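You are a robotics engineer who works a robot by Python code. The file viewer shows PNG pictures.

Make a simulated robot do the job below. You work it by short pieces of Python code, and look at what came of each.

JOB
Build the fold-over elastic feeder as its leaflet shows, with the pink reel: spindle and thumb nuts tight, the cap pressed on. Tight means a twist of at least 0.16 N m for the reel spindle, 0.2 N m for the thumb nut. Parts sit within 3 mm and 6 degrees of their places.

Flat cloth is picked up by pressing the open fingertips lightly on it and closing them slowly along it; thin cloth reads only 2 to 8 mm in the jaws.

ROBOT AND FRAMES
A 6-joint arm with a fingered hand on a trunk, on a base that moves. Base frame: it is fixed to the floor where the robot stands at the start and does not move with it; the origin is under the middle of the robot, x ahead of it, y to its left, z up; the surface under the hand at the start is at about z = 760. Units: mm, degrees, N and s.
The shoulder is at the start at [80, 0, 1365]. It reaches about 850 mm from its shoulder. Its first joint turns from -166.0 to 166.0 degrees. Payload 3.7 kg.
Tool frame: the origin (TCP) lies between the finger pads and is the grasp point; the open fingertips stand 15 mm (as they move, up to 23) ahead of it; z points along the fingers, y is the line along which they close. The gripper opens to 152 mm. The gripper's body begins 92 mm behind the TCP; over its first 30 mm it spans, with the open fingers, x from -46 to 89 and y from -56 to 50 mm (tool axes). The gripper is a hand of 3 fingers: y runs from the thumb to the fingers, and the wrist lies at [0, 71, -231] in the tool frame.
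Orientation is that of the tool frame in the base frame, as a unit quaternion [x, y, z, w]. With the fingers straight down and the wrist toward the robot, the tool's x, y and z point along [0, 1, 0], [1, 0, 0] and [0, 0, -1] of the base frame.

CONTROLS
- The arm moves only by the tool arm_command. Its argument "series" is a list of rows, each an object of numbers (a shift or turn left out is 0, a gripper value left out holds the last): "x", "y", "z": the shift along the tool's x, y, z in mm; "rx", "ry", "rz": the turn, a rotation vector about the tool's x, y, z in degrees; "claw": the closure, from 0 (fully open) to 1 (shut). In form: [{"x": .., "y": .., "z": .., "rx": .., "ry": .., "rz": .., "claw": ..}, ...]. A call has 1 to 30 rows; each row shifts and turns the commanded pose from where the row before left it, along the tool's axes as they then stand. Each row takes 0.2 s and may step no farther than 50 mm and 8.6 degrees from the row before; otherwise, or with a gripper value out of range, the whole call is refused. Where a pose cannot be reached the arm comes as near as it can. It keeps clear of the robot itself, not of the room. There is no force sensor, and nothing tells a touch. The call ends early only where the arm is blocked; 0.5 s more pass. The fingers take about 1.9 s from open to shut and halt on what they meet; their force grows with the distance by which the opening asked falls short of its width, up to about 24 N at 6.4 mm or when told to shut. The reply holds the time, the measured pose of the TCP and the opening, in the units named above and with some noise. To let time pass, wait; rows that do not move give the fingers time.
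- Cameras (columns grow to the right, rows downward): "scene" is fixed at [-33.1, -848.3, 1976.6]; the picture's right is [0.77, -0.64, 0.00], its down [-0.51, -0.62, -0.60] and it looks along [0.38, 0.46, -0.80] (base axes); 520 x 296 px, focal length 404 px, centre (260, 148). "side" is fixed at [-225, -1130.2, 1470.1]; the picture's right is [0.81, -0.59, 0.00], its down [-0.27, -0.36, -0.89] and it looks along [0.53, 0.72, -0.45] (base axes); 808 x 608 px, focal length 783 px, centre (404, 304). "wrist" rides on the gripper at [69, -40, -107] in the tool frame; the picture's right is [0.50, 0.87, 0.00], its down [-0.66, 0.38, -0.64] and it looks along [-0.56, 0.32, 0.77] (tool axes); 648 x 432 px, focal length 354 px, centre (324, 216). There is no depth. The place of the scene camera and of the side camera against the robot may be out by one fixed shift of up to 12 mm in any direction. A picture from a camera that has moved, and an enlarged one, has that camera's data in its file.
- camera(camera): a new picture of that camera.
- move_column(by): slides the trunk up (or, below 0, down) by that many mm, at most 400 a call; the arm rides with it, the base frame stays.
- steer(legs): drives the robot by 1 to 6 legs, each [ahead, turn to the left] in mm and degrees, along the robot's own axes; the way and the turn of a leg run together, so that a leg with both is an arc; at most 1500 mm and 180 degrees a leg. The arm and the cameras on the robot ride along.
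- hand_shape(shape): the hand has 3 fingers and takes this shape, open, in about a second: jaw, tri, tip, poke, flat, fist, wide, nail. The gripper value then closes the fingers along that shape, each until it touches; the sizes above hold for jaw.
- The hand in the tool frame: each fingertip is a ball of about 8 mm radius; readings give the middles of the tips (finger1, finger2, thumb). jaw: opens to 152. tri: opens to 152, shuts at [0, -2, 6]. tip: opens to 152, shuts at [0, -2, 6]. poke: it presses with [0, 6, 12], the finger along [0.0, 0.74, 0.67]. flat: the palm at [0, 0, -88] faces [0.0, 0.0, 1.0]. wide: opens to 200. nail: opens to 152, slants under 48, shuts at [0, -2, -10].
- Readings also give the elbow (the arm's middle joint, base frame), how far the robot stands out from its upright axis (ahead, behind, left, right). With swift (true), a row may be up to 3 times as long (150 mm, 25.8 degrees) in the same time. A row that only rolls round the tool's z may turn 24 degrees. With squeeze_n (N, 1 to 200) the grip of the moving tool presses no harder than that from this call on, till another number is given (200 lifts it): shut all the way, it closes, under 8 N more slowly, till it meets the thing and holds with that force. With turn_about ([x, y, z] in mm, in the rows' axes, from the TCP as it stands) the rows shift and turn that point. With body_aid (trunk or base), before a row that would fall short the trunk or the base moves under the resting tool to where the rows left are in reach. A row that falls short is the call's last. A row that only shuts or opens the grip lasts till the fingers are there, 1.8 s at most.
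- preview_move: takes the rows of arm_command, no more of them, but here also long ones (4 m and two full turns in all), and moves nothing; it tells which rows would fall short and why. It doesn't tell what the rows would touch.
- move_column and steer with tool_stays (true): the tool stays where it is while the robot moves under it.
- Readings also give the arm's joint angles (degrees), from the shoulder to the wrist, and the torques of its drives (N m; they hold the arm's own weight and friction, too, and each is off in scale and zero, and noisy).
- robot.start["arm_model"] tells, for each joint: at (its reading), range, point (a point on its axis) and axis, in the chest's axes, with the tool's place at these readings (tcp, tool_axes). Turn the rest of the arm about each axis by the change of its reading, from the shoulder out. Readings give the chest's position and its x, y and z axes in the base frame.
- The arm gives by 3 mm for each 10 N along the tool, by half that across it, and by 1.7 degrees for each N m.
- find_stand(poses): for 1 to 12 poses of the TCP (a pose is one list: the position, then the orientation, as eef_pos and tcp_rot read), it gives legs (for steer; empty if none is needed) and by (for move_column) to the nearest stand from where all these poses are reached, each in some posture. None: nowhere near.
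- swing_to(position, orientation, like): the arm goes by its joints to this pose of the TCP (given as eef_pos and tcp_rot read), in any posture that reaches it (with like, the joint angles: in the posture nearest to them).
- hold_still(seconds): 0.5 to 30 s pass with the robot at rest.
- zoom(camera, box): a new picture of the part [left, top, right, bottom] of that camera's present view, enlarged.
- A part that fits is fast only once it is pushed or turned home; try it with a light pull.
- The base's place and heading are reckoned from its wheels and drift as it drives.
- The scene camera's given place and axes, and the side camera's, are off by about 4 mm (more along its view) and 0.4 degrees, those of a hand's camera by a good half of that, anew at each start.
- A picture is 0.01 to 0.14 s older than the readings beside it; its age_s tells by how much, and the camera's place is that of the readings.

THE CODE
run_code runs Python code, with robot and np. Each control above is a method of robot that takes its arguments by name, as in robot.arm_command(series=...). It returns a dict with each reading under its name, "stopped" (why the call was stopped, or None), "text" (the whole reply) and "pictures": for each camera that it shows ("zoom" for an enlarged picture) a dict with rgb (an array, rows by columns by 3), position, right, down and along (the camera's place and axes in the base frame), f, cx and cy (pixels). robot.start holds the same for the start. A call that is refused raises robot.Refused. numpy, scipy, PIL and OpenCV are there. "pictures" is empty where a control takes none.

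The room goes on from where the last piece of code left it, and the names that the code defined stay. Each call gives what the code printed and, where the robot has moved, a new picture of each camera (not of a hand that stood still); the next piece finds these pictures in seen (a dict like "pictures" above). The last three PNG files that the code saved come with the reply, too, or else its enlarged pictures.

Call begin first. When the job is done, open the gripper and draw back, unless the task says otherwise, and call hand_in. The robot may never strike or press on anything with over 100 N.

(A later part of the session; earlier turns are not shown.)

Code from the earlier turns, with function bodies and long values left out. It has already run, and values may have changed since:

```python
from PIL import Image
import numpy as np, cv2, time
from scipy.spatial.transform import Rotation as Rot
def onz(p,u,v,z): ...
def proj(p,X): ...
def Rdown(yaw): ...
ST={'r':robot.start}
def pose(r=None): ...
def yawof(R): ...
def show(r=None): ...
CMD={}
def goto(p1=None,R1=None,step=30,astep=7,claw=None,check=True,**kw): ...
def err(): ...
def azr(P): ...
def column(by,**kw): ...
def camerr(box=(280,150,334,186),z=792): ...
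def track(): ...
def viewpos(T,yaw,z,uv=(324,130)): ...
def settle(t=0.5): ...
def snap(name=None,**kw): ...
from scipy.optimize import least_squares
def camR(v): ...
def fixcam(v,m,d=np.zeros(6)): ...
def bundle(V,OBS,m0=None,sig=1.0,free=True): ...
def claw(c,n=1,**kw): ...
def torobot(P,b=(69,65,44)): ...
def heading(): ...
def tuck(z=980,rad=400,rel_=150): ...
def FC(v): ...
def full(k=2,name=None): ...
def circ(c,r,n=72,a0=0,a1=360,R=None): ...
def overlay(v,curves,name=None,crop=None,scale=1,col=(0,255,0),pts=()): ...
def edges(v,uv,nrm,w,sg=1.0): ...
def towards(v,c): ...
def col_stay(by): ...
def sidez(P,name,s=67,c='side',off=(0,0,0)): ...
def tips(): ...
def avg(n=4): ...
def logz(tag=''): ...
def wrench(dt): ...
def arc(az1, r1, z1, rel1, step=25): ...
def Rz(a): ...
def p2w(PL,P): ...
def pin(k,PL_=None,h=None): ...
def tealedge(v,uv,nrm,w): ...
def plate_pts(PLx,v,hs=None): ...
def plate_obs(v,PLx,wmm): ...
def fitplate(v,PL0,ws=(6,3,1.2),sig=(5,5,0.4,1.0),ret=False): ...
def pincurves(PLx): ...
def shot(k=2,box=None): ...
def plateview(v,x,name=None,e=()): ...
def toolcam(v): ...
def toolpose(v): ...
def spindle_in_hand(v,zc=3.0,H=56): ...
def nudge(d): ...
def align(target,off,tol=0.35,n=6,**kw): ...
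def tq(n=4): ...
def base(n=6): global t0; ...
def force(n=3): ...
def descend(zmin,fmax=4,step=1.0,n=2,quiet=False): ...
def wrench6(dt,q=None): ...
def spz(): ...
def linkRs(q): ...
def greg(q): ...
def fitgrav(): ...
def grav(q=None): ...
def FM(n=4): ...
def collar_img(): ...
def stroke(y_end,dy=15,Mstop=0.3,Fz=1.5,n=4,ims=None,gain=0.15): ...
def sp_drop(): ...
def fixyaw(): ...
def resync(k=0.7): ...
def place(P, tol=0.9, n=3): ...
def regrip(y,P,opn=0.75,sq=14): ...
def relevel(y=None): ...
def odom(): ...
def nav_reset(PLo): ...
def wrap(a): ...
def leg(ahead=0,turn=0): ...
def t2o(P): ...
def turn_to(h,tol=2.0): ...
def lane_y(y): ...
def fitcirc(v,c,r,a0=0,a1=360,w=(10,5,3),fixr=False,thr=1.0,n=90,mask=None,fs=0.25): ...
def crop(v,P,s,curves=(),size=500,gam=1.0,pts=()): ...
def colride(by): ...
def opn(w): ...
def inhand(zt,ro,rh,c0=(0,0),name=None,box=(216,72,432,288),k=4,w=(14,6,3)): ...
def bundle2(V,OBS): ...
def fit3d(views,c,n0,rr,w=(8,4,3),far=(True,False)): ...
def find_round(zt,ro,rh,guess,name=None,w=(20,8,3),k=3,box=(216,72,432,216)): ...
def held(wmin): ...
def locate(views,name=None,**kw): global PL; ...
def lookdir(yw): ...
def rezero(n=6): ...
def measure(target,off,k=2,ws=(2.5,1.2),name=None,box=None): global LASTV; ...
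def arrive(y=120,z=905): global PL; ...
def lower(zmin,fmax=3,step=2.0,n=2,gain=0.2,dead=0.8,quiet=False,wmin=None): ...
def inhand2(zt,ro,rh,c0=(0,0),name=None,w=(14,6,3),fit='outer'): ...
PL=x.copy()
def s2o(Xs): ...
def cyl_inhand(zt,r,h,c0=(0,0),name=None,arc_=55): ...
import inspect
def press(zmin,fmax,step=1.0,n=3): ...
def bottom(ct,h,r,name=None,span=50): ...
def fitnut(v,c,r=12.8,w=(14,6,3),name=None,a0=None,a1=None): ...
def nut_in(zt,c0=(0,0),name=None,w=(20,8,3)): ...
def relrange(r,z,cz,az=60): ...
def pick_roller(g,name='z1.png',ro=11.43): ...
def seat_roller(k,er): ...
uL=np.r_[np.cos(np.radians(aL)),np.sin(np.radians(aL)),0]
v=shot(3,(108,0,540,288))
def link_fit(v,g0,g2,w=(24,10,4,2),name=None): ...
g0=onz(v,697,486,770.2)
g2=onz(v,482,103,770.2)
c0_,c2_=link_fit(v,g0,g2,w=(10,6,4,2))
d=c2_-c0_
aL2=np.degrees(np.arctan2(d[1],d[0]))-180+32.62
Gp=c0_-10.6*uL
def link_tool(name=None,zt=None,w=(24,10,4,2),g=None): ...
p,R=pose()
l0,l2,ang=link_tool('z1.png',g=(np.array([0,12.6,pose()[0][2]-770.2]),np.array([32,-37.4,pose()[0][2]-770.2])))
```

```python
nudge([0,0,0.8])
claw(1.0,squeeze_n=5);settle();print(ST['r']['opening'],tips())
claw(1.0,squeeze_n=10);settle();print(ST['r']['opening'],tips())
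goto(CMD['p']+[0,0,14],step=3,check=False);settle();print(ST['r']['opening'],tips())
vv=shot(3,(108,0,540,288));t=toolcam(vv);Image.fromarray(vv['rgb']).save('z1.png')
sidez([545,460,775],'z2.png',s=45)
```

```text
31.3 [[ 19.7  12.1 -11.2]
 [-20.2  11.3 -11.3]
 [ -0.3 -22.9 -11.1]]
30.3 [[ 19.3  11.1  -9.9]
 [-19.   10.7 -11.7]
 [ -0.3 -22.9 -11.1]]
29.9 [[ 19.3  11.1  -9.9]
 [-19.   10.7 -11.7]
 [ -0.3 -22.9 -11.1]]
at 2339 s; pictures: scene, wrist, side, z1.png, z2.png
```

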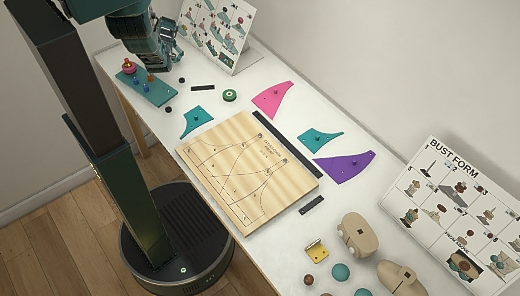

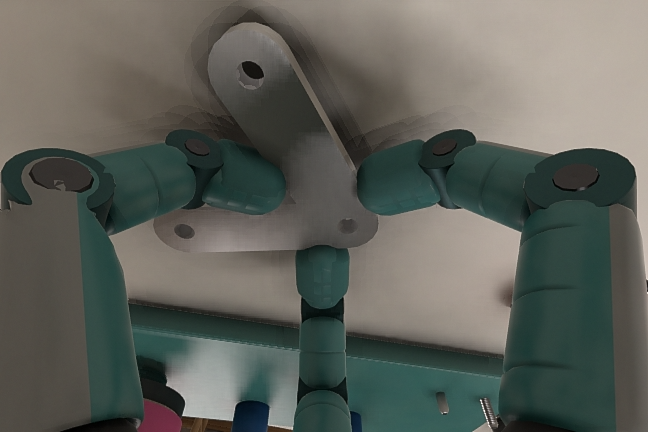

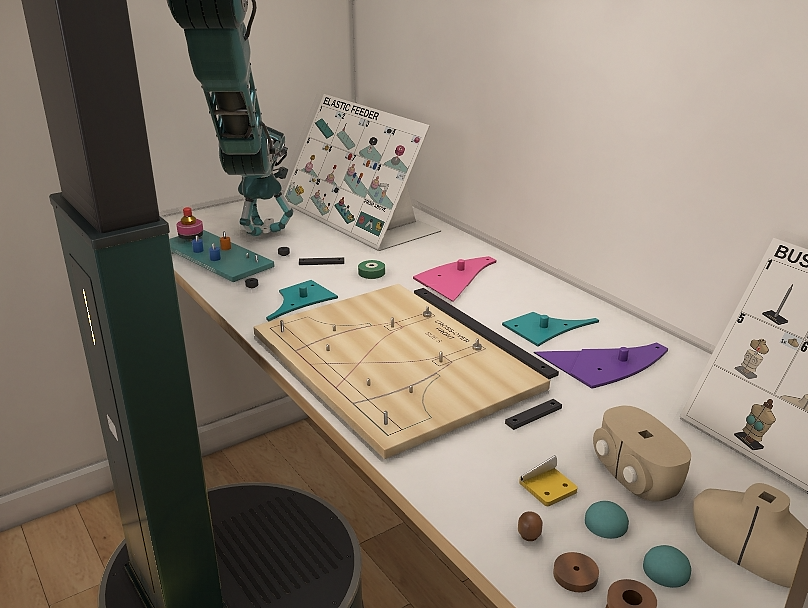

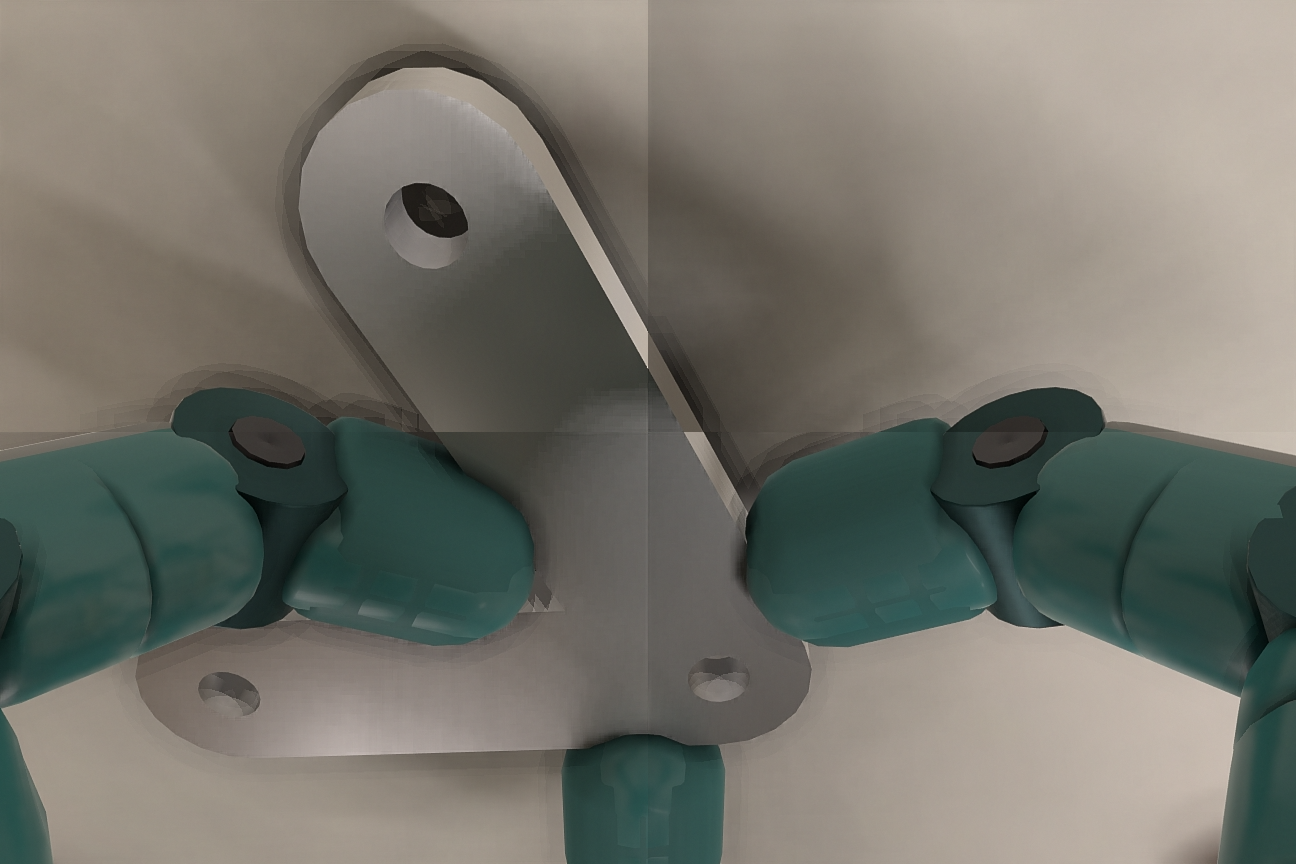

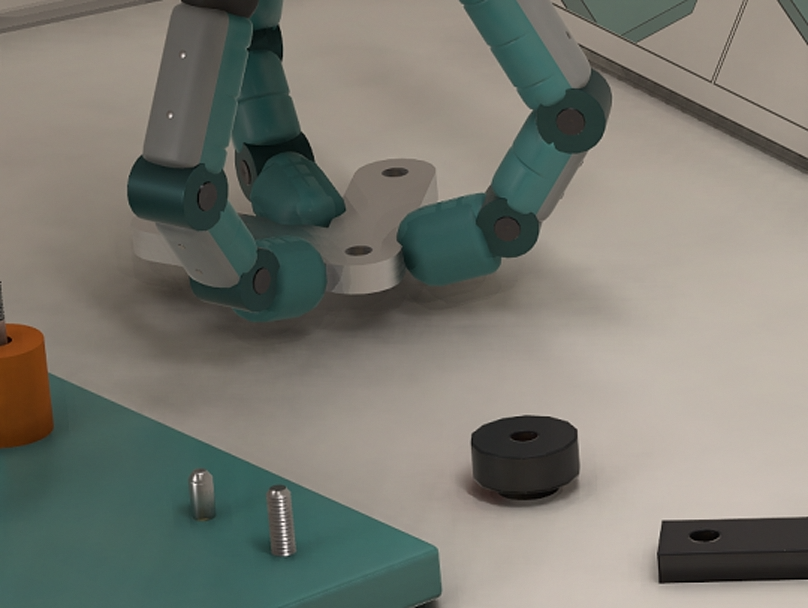

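```python
def fit6(v,P,T,x0,ws=(8,4,2),thr=1.0,sig=(5,5,5,6,6,6)):
    # P: model edge points, T: their tangents; x = (t, rotvec deg) on top of R0
    t0_,R0=x0;x=np.zeros(6)
    tf=lambda x,Q:Q@(Rot.from_rotvec(np.radians(x[3:])).as_matrix()@R0).T+t0_+x[:3]
    for w in ws:
        uv=proj(v,tf(x,P));tg=proj(v,tf(x,P+.2*T))-uv;nr=np.c_[tg[:,1],-tg[:,0]];nr/=np.linalg.norm(nr,axis=1)[:,None]
        H,W=v['rgb'].shape[:2];ins=(uv[:,0]>w+3)&(uv[:,0]<W-w-3)&(uv[:,1]>w+3)&(uv[:,1]<H-w-3)
        e,s_=edges(v,uv[ins],nr[ins],w);k=s_>thr;e=e[k];Pn=P[ins][k];n_=nr[ins][k]
        f=lambda y:np.r_[np.sum((proj(v,tf(y,Pn))-e)*n_,1)/max(.4,w/5),y/np.array(sig)]
        so=least_squares(f,x,loss='cauchy');x=so.x
    g=abs(so.fun[:-6])<1.5
    return t0_+x[:3],Rot.from_rotvec(np.radians(x[3:])).as_matrix()@R0,e[g],g.sum()/len(P)
def arcpts(c,r,a0,a1,n):
    a=np.radians(np.linspace(a0,a1,n));return np.c_[c[0]+r*np.cos(a),c[1]+r*np.sin(a),c[2]+0*a],np.c_[-np.sin(a),np.cos(a),0*a]
def linepts(a,b,n):
    a=np.array(a,float);b=np.array(b,float);return np.linspace(a,b,n),np.tile((b-a)/np.linalg.norm(b-a),(n,1))
# link model in tool-like axes: y toward the apex, z down, origin at the apex hole on the top face
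LH=np.array([[0,0,0],[-32,-50,0],[32,-50,0.]])
parts=[arcpts(h,3.62,0,354,60) for h in LH]
for h in LH[1:]:
    d=h/np.linalg.norm(h);n=np.array([-d[1],d[0],0])*np.sign(h[0])
    parts+=[linepts(11*n+.3*h,11*n+h,25),linepts(-11*n+.55*h,-11*n+h,12)]
    a=np.degrees(np.arctan2(d[1],d[0]));parts+=[arcpts(h,10.93,a-85,a+85,25)]
parts+=[arcpts(LH[0],10.93,45,135,14)]
LP=np.concatenate([p for p,_ in parts]);LT=np.concatenate([q for _,q in parts])
uvs=np.array([[718,679],[229,694],[426,226]])
so=least_squares(lambda x:np.r_[(proj(t,LH@Rot.from_rotvec(np.radians(x[3:])).as_matrix().T+x[:3])-uvs).ravel(),x[3:5]/10],[0,12,-13,0,0,0]);print(so.x)
lt,lR,e,q=fit6(t,LP,LT,(so.x[:3],Rot.from_rotvec(np.radians(so.x[3:])).as_matrix()))
print(lt,np.degrees(Rot.from_matrix(lR).as_rotvec()),q)
overlay(t,[LP@lR.T+lt],'z1.png',pts=e)
```

```text
[  0.55   9.81 -13.13  -1.16  -0.04  -0.75]
[  0.62   9.87 -13.2 ] [-1.01  0.09 -0.77] 0.8679245283018868
at 2339 s; pictures: z1.png
```

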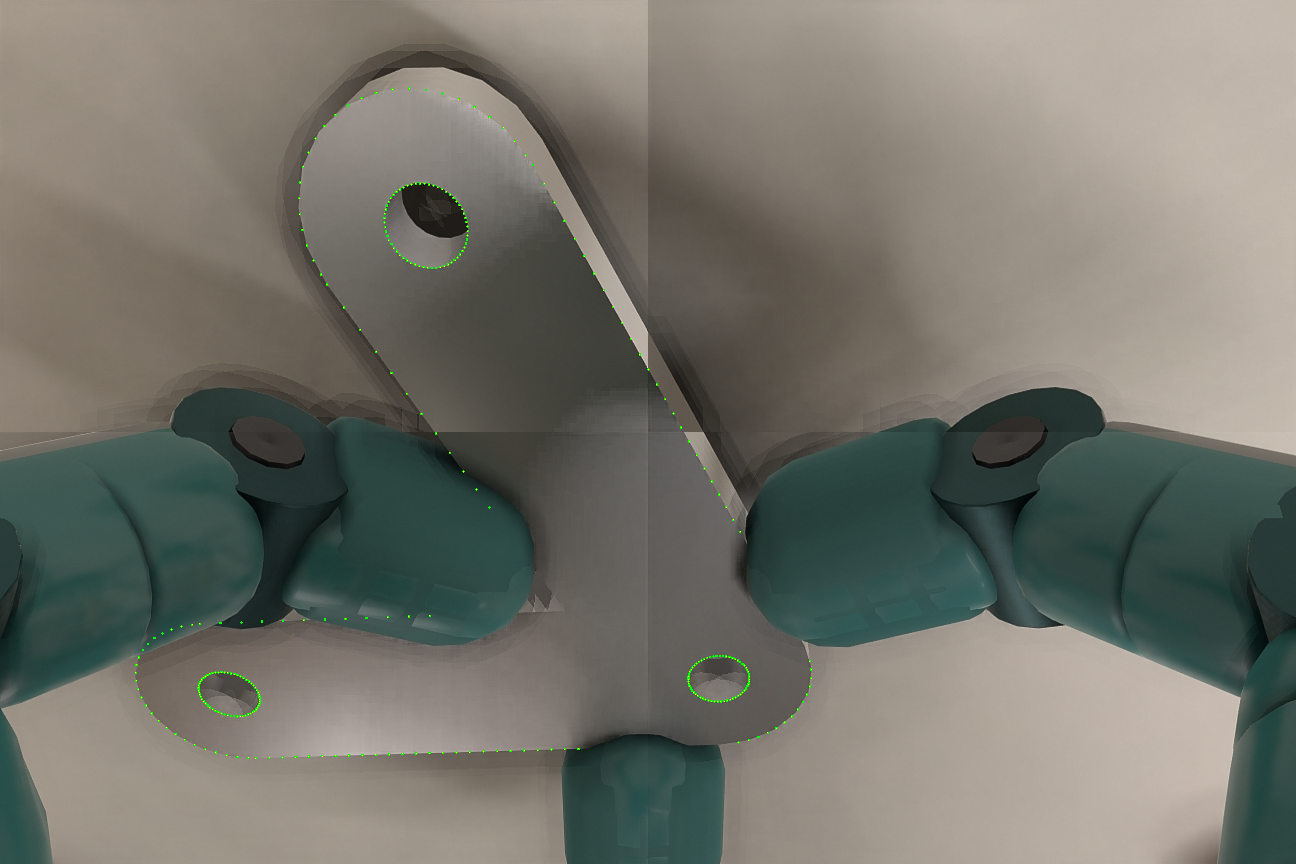

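```python
goto(CMD['p']+[0,0,15],step=4,check=False)
colride(62);held(25);show()
def link_goal(x,h):
    # tool pose that puts the link level over the pins with its top face h above the plate
    d=pin('M',x)-(pin('A',x)+pin('B',x))/2;aT=np.degrees(np.arctan2(d[1],d[0]))
    Rt=Rdown(aT)@lR.T;return pin('M',x,h)-Rt@lt,Rt
Pg,Rg=link_goal(PL,40.5+8+24);print(Pg,yawof(Rg))
p0=CMD['p'].copy();y0=yawof(CMD['R'])
goto(np.r_[p0[:2],Pg[2]],step=5,check=False)
for k in (1,2,3):
    goto(p0*[1,1,0]+(Pg-p0)*[1,1,0]*k/3+[0,0,Pg[2]],y0+(yawof(Rg)-y0)*k/3,step=8,astep=4);held(25)
goto(Pg,Rg,step=5,check=False);settle();show();print(err())
vv=shot(2);x,cnt,e=fitplate(vv,PL,ws=(8,4,1.5),ret=True,sig=(3,3,1.2,0.5));print(x,cnt)
plateview(vv,x,'z1.png',e)
```

```text
t 2341.7 p [598.9 466.  847. ] yaw -96.4 z [ -0.   -0.1 -57.3] open 29.8 q [-55.4, 24.9, 0.0, 64.9, 23.1, -56.2, 142.2] base [249.1, 49.5, -2.5] chest [249.0, 50.6, 1410.3]
[466.83 413.58 837.47] 7.830035561593296
t 2350.7 p [465.7 414.7 839.1] yaw 8.0 z [ -1.1   0.  -57.3] open 29.3 q [-63.0, 24.5, 0.0, 63.1, 34.2, -111.4, 58.6] base [249.1, 49.5, -2.5] chest [249.1, 50.6, 1410.3]
(array([-1.13,  1.12,  1.63]), array([0.24, 0.07, 0.12]))
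[451.78 416.28 777.73 -81.46] {(0, 1): 45, (0, -1): 40, (1, 0): 58}
at 2351 s; pictures: scene, wrist, side, z1.png
```

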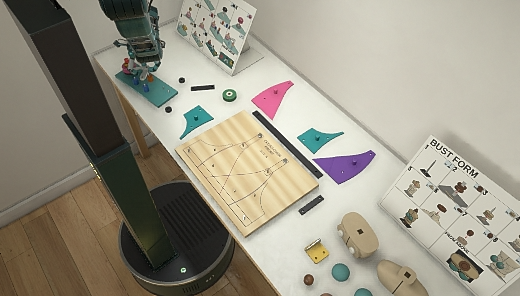

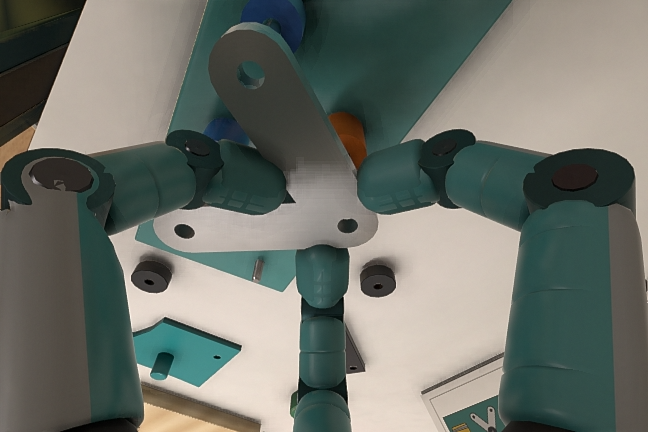

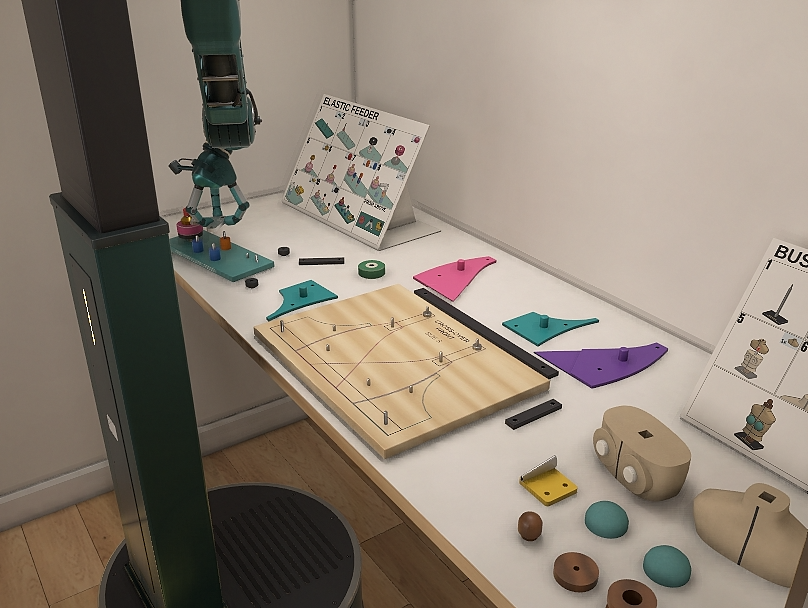

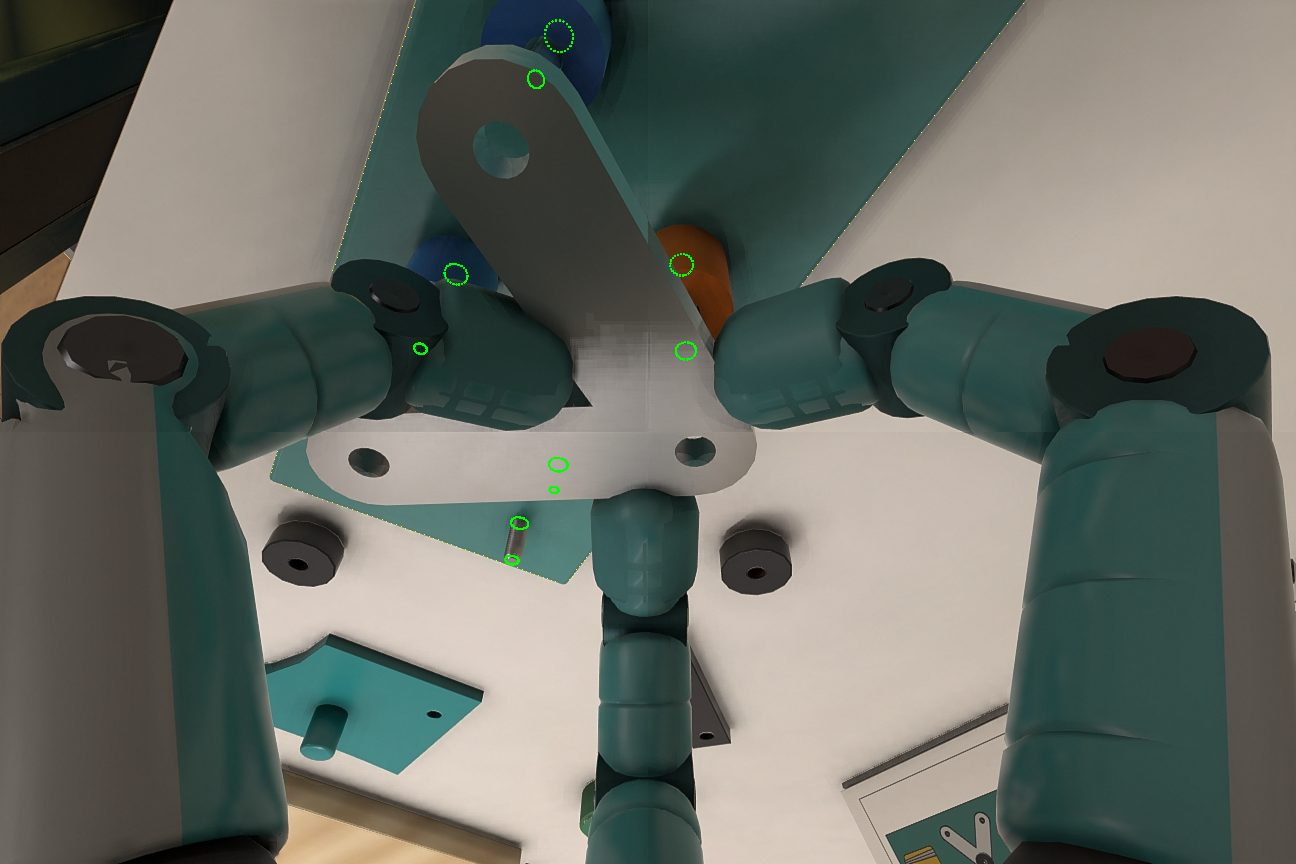

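```python
def link_meas(name=None):
    global lt,lR
    vv=shot(2);x,cnt,e=fitplate(vv,PL,ws=(5,2.5,1.2),ret=True,sig=(2,2,1.2,0.4));t=toolcam(vv)
    lt,lR,e2,q=fit6(t,LP,LT,(lt,lR),ws=(4,2))
    p,R=toolpose(vv);H=(LH+[0,0,8])@lR.T+lt;H=H@R.T+p
    Pn=np.array([pin(k,x) for k in 'MBA']);D=Pn-H
    a=H[:,:2]-H[:,:2].mean(0);b=Pn[:,:2]-Pn[:,:2].mean(0);dy=np.degrees(np.arctan2(np.sum(a[:,0]*b[:,1]-a[:,1]*b[:,0]),np.sum(a*b)))
    print('pin-hole',D.round(2).tolist(),'dyaw %.2f'%dy,'hole bottoms h',H[:,2]-x[2],'lt',lt,'q %.2f'%q,cnt)
    if name: overlay(vv,pincurves(x)+[(LP@lR.T+lt)@R.T+p],name,pts=e)
    return D,dy,H,p
def link_align(tol=.5,n=5):
    for i in range(n):
        D,dy,H,p=link_meas()
        if np.abs(D[:,:2]).max()<tol: break
        m=H.mean(0);g=1 if i==0 else .8
        d=D.mean(0)*[1,1,0]+(Rz(dy)@(p-m)-(p-m))
        goto(CMD['p']+g*d,Rz(g*dy)@CMD['R'],step=5,check=False)
    return D
D,dy,H,p=link_meas()
goto(CMD['p']+np.r_[D.mean(0)[:2],D[0,2]+4],step=4,check=False)
D=link_align(.6)
link_meas('z1.png')
sidez([400,410,815],'z2.png',s=45)
```

```text
pin-hole [[-0.32, -0.8, -25.34], [-0.38, -0.75, -30.51], [-0.29, -0.73, -30.36]] dyaw -0.07 hole bottoms h [65.84 66.21 66.06] lt [  0.61   9.94 -12.87] q 0.93 {(0, 1): 46, (0, -1): 40, (1, 0): 58}
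pin-hole [[-0.65, -0.01, -4.73], [-0.73, 0.08, -9.48], [-0.61, 0.1, -9.55]] dyaw -0.11 hole bottoms h [45.23 45.18 45.25] lt [  0.61   9.89 -12.98] q 0.97 {(0, 1): 44, (0, -1): 45, (1, 0): 56}
pin-hole [[-0.66, 0.06, -4.71], [-0.73, 0.15, -9.45], [-0.61, 0.17, -9.54]] dyaw -0.11 hole bottoms h [45.21 45.15 45.24] lt [  0.61   9.89 -12.99] q 0.97 {(0, 1): 44, (0, -1): 45, (1, 0): 56}
pin-hole [[0.02, -0.32, -5.73], [-0.08, -0.21, -9.99], [0.08, -0.19, -9.97]] dyaw -0.14 hole bottoms h [46.23 45.69 45.67] lt [  0.63   9.83 -13.26] q 0.97 {(0, 1): 44, (0, -1): 46, (1, 0): 56}
pin-hole [[0.02, -0.28, -5.72], [-0.09, -0.16, -9.97], [0.07, -0.14, -9.93]] dyaw -0.15 hole bottoms h [46.22 45.67 45.63] lt [  0.63   9.82 -13.27] q 0.97 {(0, 1): 44, (0, -1): 45, (1, 0): 56}
at 2357 s; pictures: scene, wrist, side, z1.png, z2.png
```

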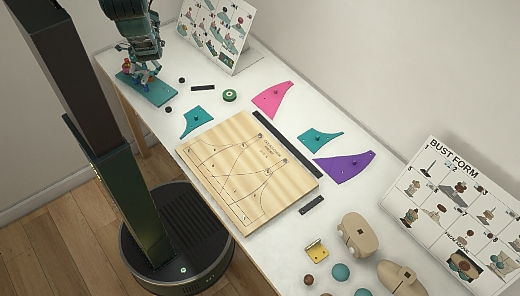

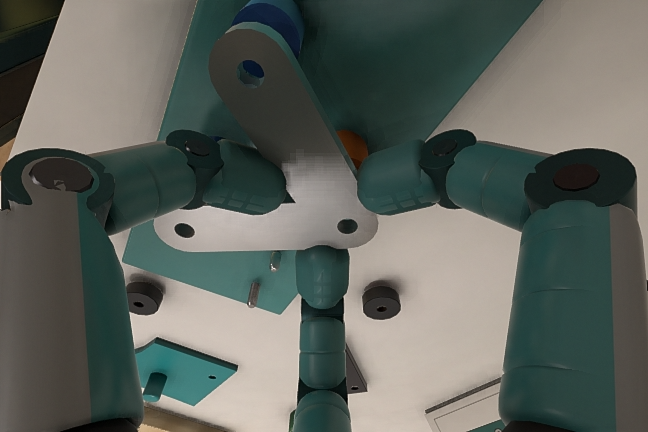

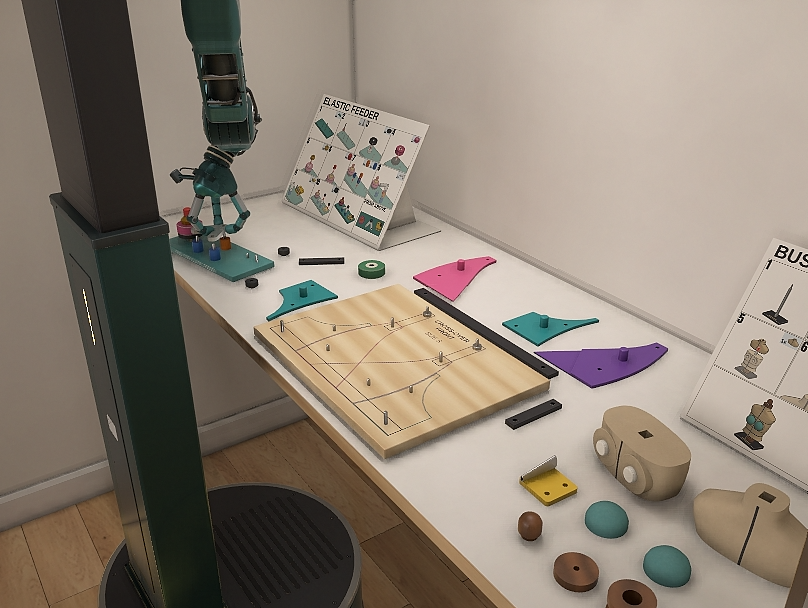

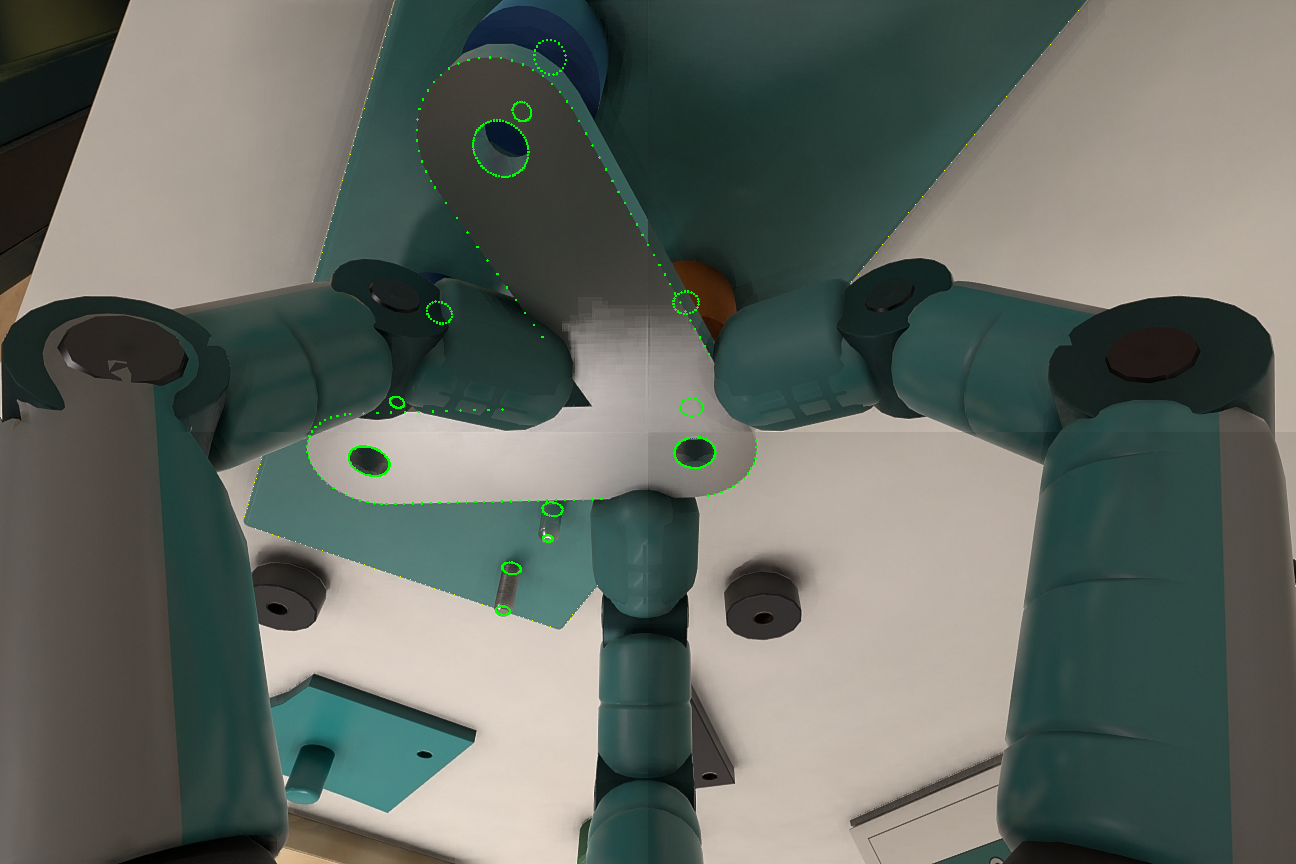

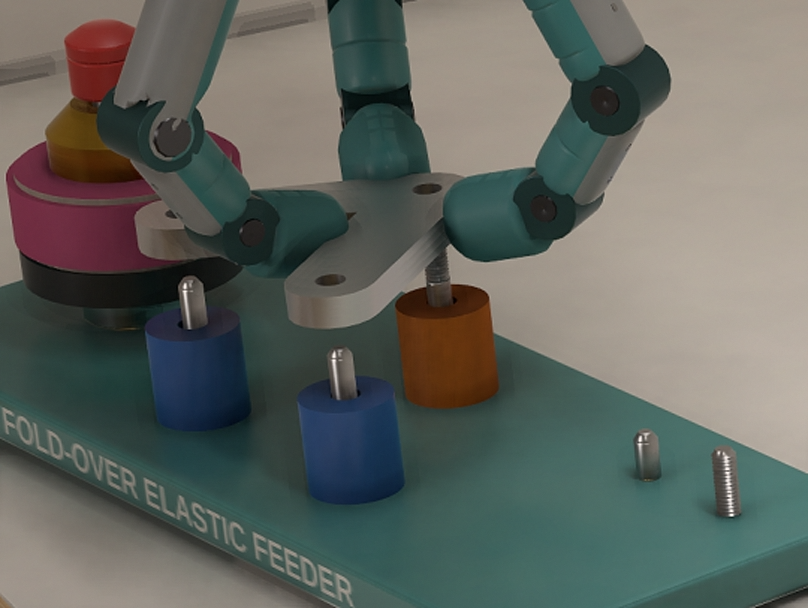

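```python
rezero()
def link_down(hend,step=1.5,fmax=2.5):
    for i in range(30):
        D,dy,H,p=link_meas();F,M=FM(2);print('   F',F,ST['r']['opening']);held(25)
        h=H[:,2].mean()-778
        if F[2]>fmax:
            F,M=FM(4)
            if F[2]>fmax*.8: print('stop',F);break
        if h<hend: break
        d=np.clip(0.5*D.mean(0)[:2]+0.15*F[:2]*(np.linalg.norm(F[:2])>1),-.6,.6)
        nudge(np.r_[d,-step])
link_down(31)
sidez([400,410,815],'z2.png',s=45)
```

```text
Traceback (most recent call last):
  File "code135", line 2, in <module>
    rezero()
    ~~~~~~^^
  File "code72", line 12, in rezero
    t=base(n);fitgrav();GM['x'][22:]+=t-grav()
              ~~~~~~~^^
  File "code46", line 19, in fitgrav
    Ys=np.array([greg(q) for q,t,n in TL]);T=np.array([t for q,t,n in TL]);w=np.sqrt([n for q,t,n in TL])[:,None]/SGT
                 ~~~~^^^
  File "code46", line 14, in greg
    if j>=i: Y[i,3*n:3*n+3]=np.cross([0,0,1.],ax[i])@Rs[j]
       ^^^^
ValueError: The truth value of an array with more than one element is ambiguous. Use a.any() or a.all()
at 2360 s; pictures: scene, wrist, side
```

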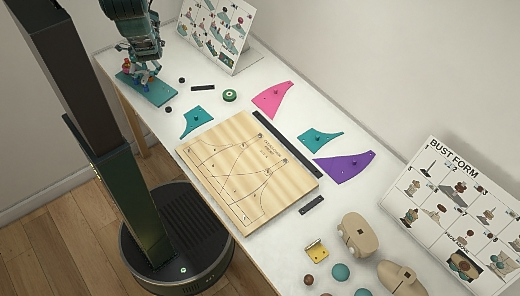

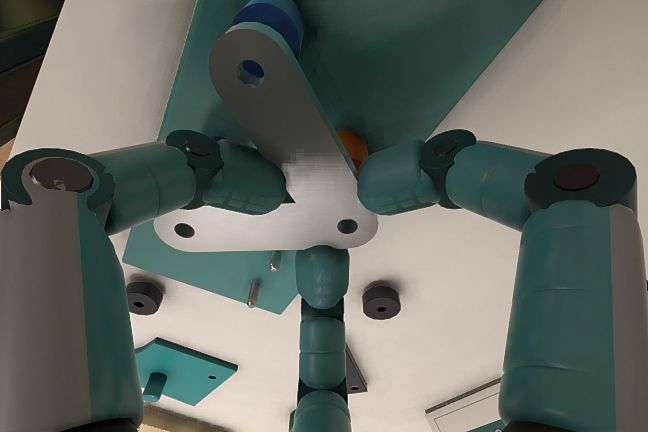

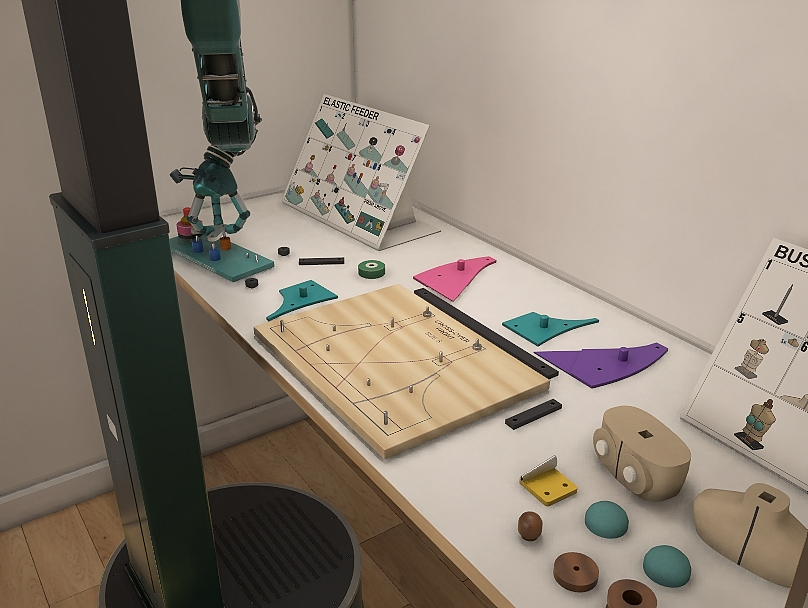

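```python
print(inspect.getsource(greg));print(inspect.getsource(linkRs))
import dis
names=set()
for n,f_ in list(globals().items()):
    if inspect.isfunction(f_) and f_.__globals__ is globals():
        def walk(co):
            for i in dis.get_instructions(co):
                if i.opname=='LOAD_GLOBAL': names.add(i.argval)
            for c_ in co.co_consts:
                if hasattr(c_,'co_code'): walk(c_)
        walk(f_.__code__)
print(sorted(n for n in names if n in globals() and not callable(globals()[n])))
```

```text
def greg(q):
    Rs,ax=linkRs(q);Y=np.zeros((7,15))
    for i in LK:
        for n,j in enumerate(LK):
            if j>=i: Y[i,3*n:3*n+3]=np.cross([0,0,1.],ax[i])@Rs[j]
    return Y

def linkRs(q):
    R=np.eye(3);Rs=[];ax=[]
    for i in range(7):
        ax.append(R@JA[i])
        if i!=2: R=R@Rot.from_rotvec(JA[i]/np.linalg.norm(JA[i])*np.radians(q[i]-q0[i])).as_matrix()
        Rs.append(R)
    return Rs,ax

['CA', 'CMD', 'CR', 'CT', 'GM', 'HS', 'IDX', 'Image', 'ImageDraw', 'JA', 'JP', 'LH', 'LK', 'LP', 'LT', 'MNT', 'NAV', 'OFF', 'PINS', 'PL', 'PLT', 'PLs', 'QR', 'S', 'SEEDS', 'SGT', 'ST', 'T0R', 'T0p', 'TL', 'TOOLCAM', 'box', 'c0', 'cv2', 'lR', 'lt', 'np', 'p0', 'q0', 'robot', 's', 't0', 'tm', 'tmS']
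at 2360 s; pictures: none, as the robot has not moved
```

```python
LK=[1,3,4,5,6]
print(fitgrav())
rezero()
def link_down(hend,step=1.5,fmax=2.5):
    for i in range(30):
        D,dy,H,p=link_meas();F,M=FM(2);print('   F',F,ST['r']['opening']);held(25)
        h=H[:,2].mean()-778
        if F[2]>fmax:
            F,M=FM(4)
            if F[2]>fmax*.8: print('stop',F);break
        if h<hend: break
        d=np.clip(0.5*D.mean(0)[:2]+0.15*F[:2]*(np.linalg.norm(F[:2])>1),-.6,.6)
        nudge(np.r_[d,-step])
link_down(31)
sidez([400,410,815],'z2.png',s=45)
```

```text
[0.86 1.06 1.68 0.68 0.76 1.02 0.98]
pin-hole [[0.03, -0.28, -5.71], [-0.07, -0.17, -9.95], [0.09, -0.15, -9.9]] dyaw -0.14 hole bottoms h [46.21 45.65 45.6 ] lt [  0.63   9.82 -13.28] q 0.97 {(0, 1): 44, (0, -1): 45, (1, 0): 56}
   F [-0.06 -0.11 -0.29] 29.6
pin-hole [[-0.23, 0.52, -3.53], [-0.31, 0.6, -7.81], [-0.19, 0.62, -7.62]] dyaw -0.11 hole bottoms h [44.03 43.51 43.32] lt [  0.63   9.82 -13.27] q 0.97 {(0, 1): 43, (0, -1): 45, (1, 0): 56}
   F [-0.38 -0.17 -0.07] 29.6
pin-hole [[-0.24, 0.24, -2.47], [-0.33, 0.34, -6.75], [-0.19, 0.36, -6.67]] dyaw -0.13 hole bottoms h [42.97 42.45 42.37] lt [  0.63   9.82 -13.27] q 0.96 {(0, 1): 43, (0, -1): 45, (1, 0): 56}
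   F [-0.02  0.36 -0.29] 29.6
pin-hole [[-0.37, -0.28, -0.91], [-0.43, -0.2, -5.27], [-0.33, -0.19, -5.13]] dyaw -0.09 hole bottoms h [41.41 40.97 40.83] lt [  0.63   9.82 -13.28] q 0.97 {(0, 1): 41, (0, -1): 45, (1, 0): 56}
   F [ 0.65 -0.16 -0.28] 29.6
pin-hole [[-0.31, -0.49, 1.19], [-0.38, -0.42, -3.16], [-0.27, -0.4, -2.99]] dyaw -0.10 hole bottoms h [39.31 38.86 38.69] lt [  0.63   9.82 -13.28] q 0.95 {(0, 1): 42, (0, -1): 44, (1, 0): 55}
   F [-0.06  0.15 -1.07] 29.6
pin-hole [[0.32, 0.63, 2.53], [0.23, 0.73, -1.79], [0.38, 0.75, -1.75]] dyaw -0.13 hole bottoms h [37.97 37.49 37.45] lt [  0.64   9.82 -13.29] q 0.96 {(0, 1): 42, (0, -1): 45, (1, 0): 55}
   F [-0.05 -0.33 -0.46] 29.6
pin-hole [[-0.25, -0.23, 4.84], [-0.35, -0.12, 0.55], [-0.19, -0.1, 0.5]] dyaw -0.14 hole bottoms h [35.66 35.15 35.2 ] lt [  0.62   9.85 -13.2 ] q 0.97 {(0, 1): 41, (0, -1): 41, (1, 0): 54}
   F [-0.16  0.73  0.01] 29.5
pin-hole [[0.56, 0.12, 5.6], [0.47, 0.22, 1.2], [0.61, 0.24, 1.28]] dyaw -0.12 hole bottoms h [34.9  34.5  34.42] lt [  0.63   9.84 -13.21] q 0.96 {(0, 1): 40, (0, -1): 42, (1, 0): 55}
   F [-0.28  0.42 -0.34] 29.5
pin-hole [[0.37, -0.03, 7.41], [0.23, 0.13, 2.98], [0.45, 0.16, 2.74]] dyaw -0.20 hole bottoms h [33.09 32.72 32.96] lt [  0.64   9.83 -13.11] q 0.97 {(0, 1): 42, (0, -1): 41, (1, 0): 54}
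   F [-0.23  0.33  0.4 ] 29.6
pin-hole [[-0.6, -0.16, 8.63], [-0.67, -0.09, 4.3], [-0.57, -0.08, 4.45]] dyaw -0.09 hole bottoms h [31.87 31.4  31.25] lt [  0.63   9.74 -13.13] q 0.92 {(0, 1): 42, (0, -1): 38, (1, 0): 53}
   F [-0.35 -0.5   0.83] 29.8
at 2385 s; pictures: scene, wrist, side, z2.png
```

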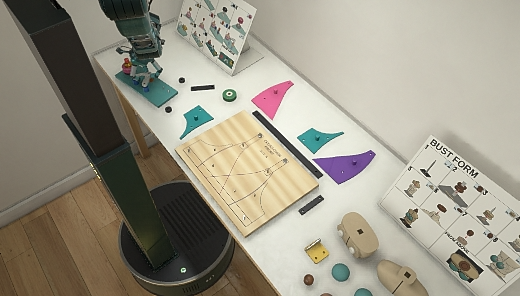

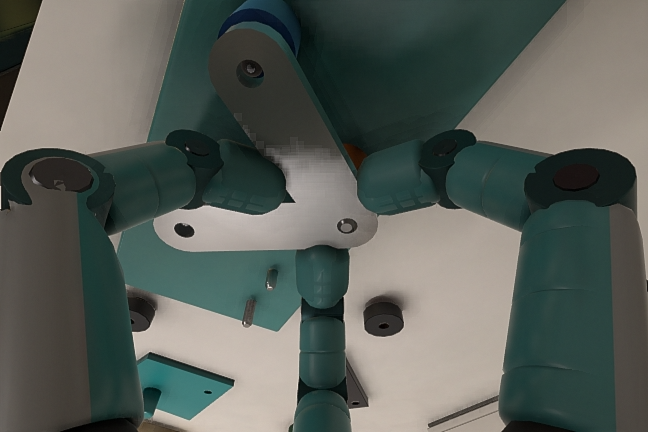

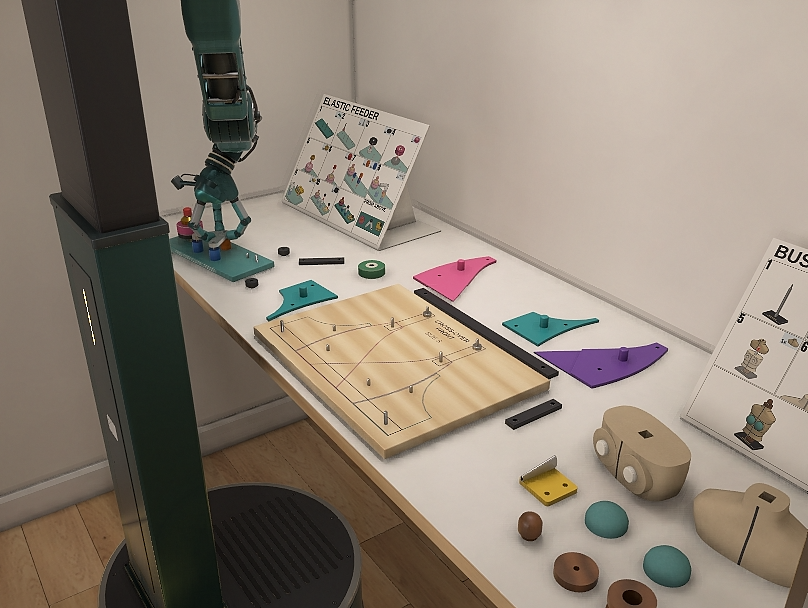

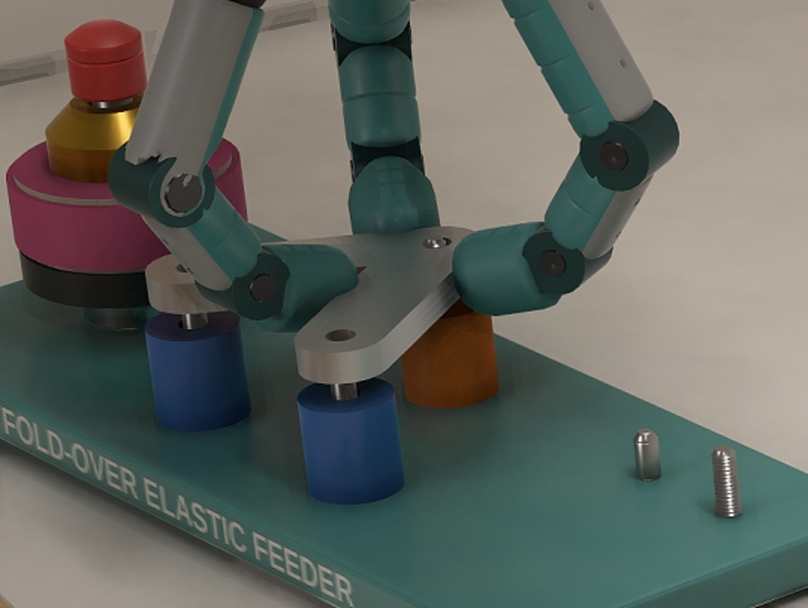

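```python
link_down(22,step=1.3,fmax=3)
sidez([400,410,815],'z2.png',s=45)
```

```text
pin-hole [[-0.62, -0.14, 8.59], [-0.69, -0.07, 4.31], [-0.58, -0.05, 4.53]] dyaw -0.10 hole bottoms h [31.91 31.39 31.17] lt [  0.65   9.71 -13.17] q 0.92 {(0, 1): 43, (0, -1): 38, (1, 0): 53}
   F [-0.7  -1.08 -0.03] 29.8
pin-hole [[-0.12, 0.38, 9.96], [-0.2, 0.46, 5.74], [-0.08, 0.48, 5.85]] dyaw -0.11 hole bottoms h [30.54 29.96 29.85] lt [  0.66   9.74 -13.23] q 0.88 {(0, 1): 43, (0, -1): 38, (1, 0): 53}
   F [ 0.24  0.71 -0.29] 29.8
pin-hole [[-0.12, 0.09, 11.42], [-0.25, 0.22, 7.16], [-0.06, 0.25, 7.34]] dyaw -0.17 hole bottoms h [29.08 28.54 28.36] lt [  0.7    9.73 -13.19] q 0.91 {(0, 1): 45, (0, -1): 37, (1, 0): 52}
   F [-0.05  0.19 -0.23] 29.8
pin-hole [[0.03, -0.15, 11.29], [-0.11, 0.0, 7.01], [0.11, 0.04, 7.2]] dyaw -0.20 hole bottoms h [29.21 28.69 28.5 ] lt [  0.7    9.72 -13.18] q 0.91 {(0, 1): 44, (0, -1): 38, (1, 0): 52}
   F [-0.17  0.5   0.2 ] 29.8
pin-hole [[0.68, -0.89, 13.54], [0.54, -0.74, 9.28], [0.75, -0.71, 9.46]] dyaw -0.19 hole bottoms h [26.96 26.42 26.24] lt [  0.69   9.73 -13.21] q 0.89 {(0, 1): 49, (0, -1): 36, (1, 0): 52}
   F [ 0.1   0.08 -0.67] 29.8
pin-hole [[-0.17, -0.44, 14.12], [-0.3, -0.29, 9.86], [-0.09, -0.25, 10.0]] dyaw -0.19 hole bottoms h [26.38 25.84 25.7 ] lt [  0.69   9.72 -13.22] q 0.88 {(0, 1): 49, (0, -1): 35, (1, 0): 51}
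   F [ 0.03  0.63 -0.13] 29.8
pin-hole [[0.42, 0.23, 15.67], [0.27, 0.39, 11.21], [0.5, 0.43, 11.18]] dyaw -0.21 hole bottoms h [24.83 24.49 24.52] lt [  0.73   9.79 -13.2 ] q 0.85 {(0, 1): 54, (0, -1): 35, (1, 0): 51}
   F [-0.29  0.45  0.76] 29.8
pin-hole [[0.43, 0.17, 15.93], [0.28, 0.35, 11.24], [0.53, 0.39, 11.23]] dyaw -0.23 hole bottoms h [24.57 24.46 24.47] lt [  0.73   9.84 -13.26] q 0.83 {(0, 1): 54, (0, -1): 35, (1, 0): 51}
   F [ 0.37 -0.4   3.65] 29.9
stop [ 0.14 -0.53  3.66]
at 2404 s; pictures: scene, wrist, side, z2.png
```

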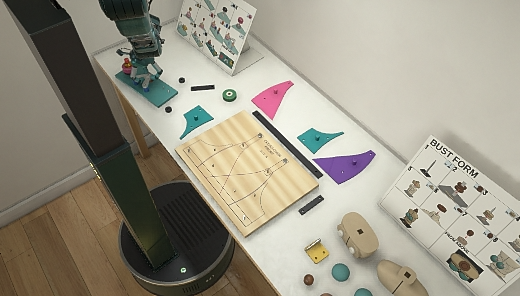

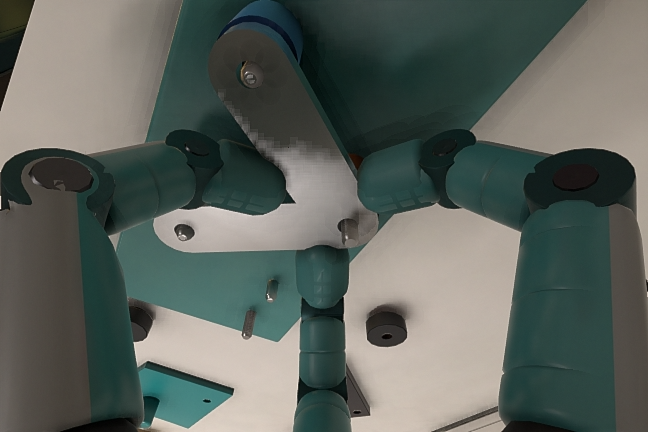

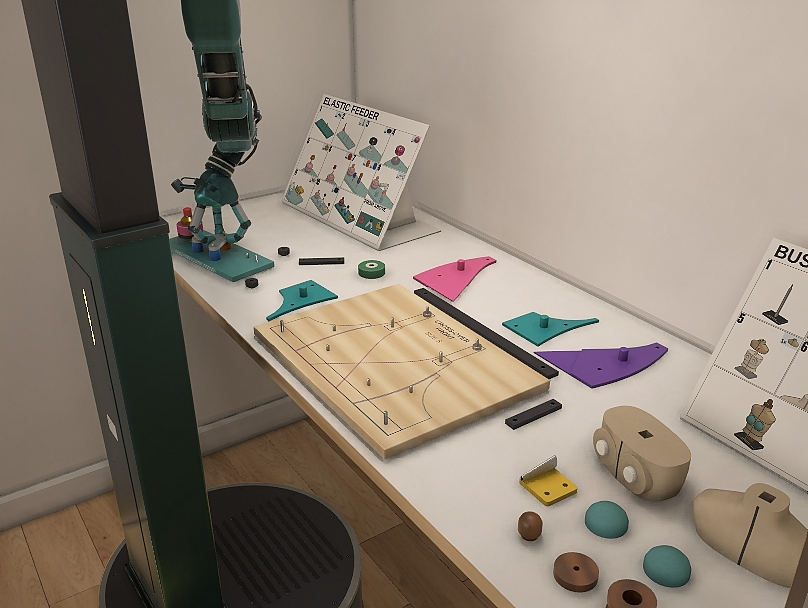

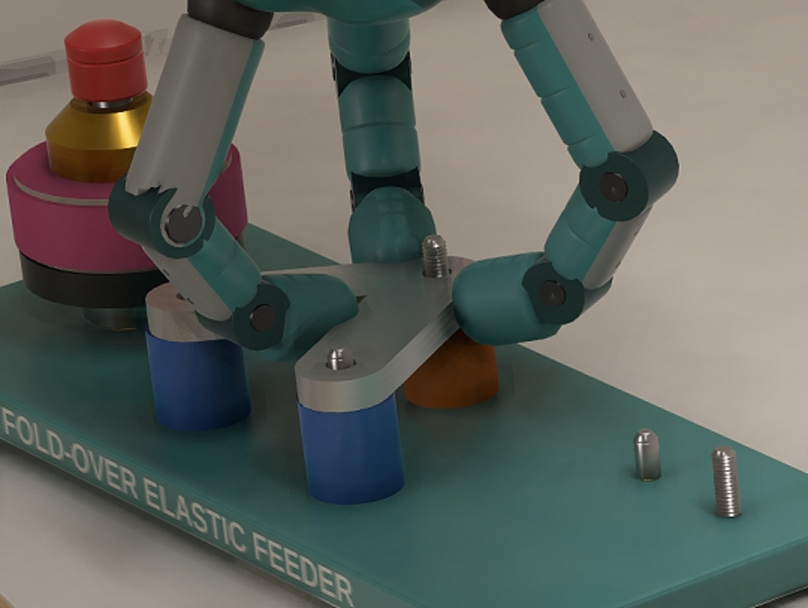

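```python
nudge([0,0,0.8]);opn(45);settle();resync(.7);print(tips(),FM(2)[0])
goto(CMD['p']+[0,0,12],step=3,check=False);print(FM(2)[0])
goto(np.r_[CMD['p'][:2],835],step=6,check=False)
colride(50);relevel(-30)
goto(CMD['p']+[60,-100,30],-80,step=15);show()
sidez([400,410,815],'z2.png',s=55)
```

```text
[[ 25.8  14.9  -9.9]
 [-27.5  15.1 -10.2]
 [  0.1 -30.4  -9.4]] [-0.25  0.32  0.78]
[ 0.06 -0.34 -0.32]
t 2416.4 p [524.5 312.7 918.2] yaw -80.2 z [  0.   -0.2 -57.3] open 47.1 q [-45.8, -1.8, 0.0, 106.0, 32.6, -81.0, 125.3] base [249.1, 49.5, -2.5] chest [247.5, 48.7, 1461.1]
at 2416 s; pictures: scene, wrist, side, z2.png
```

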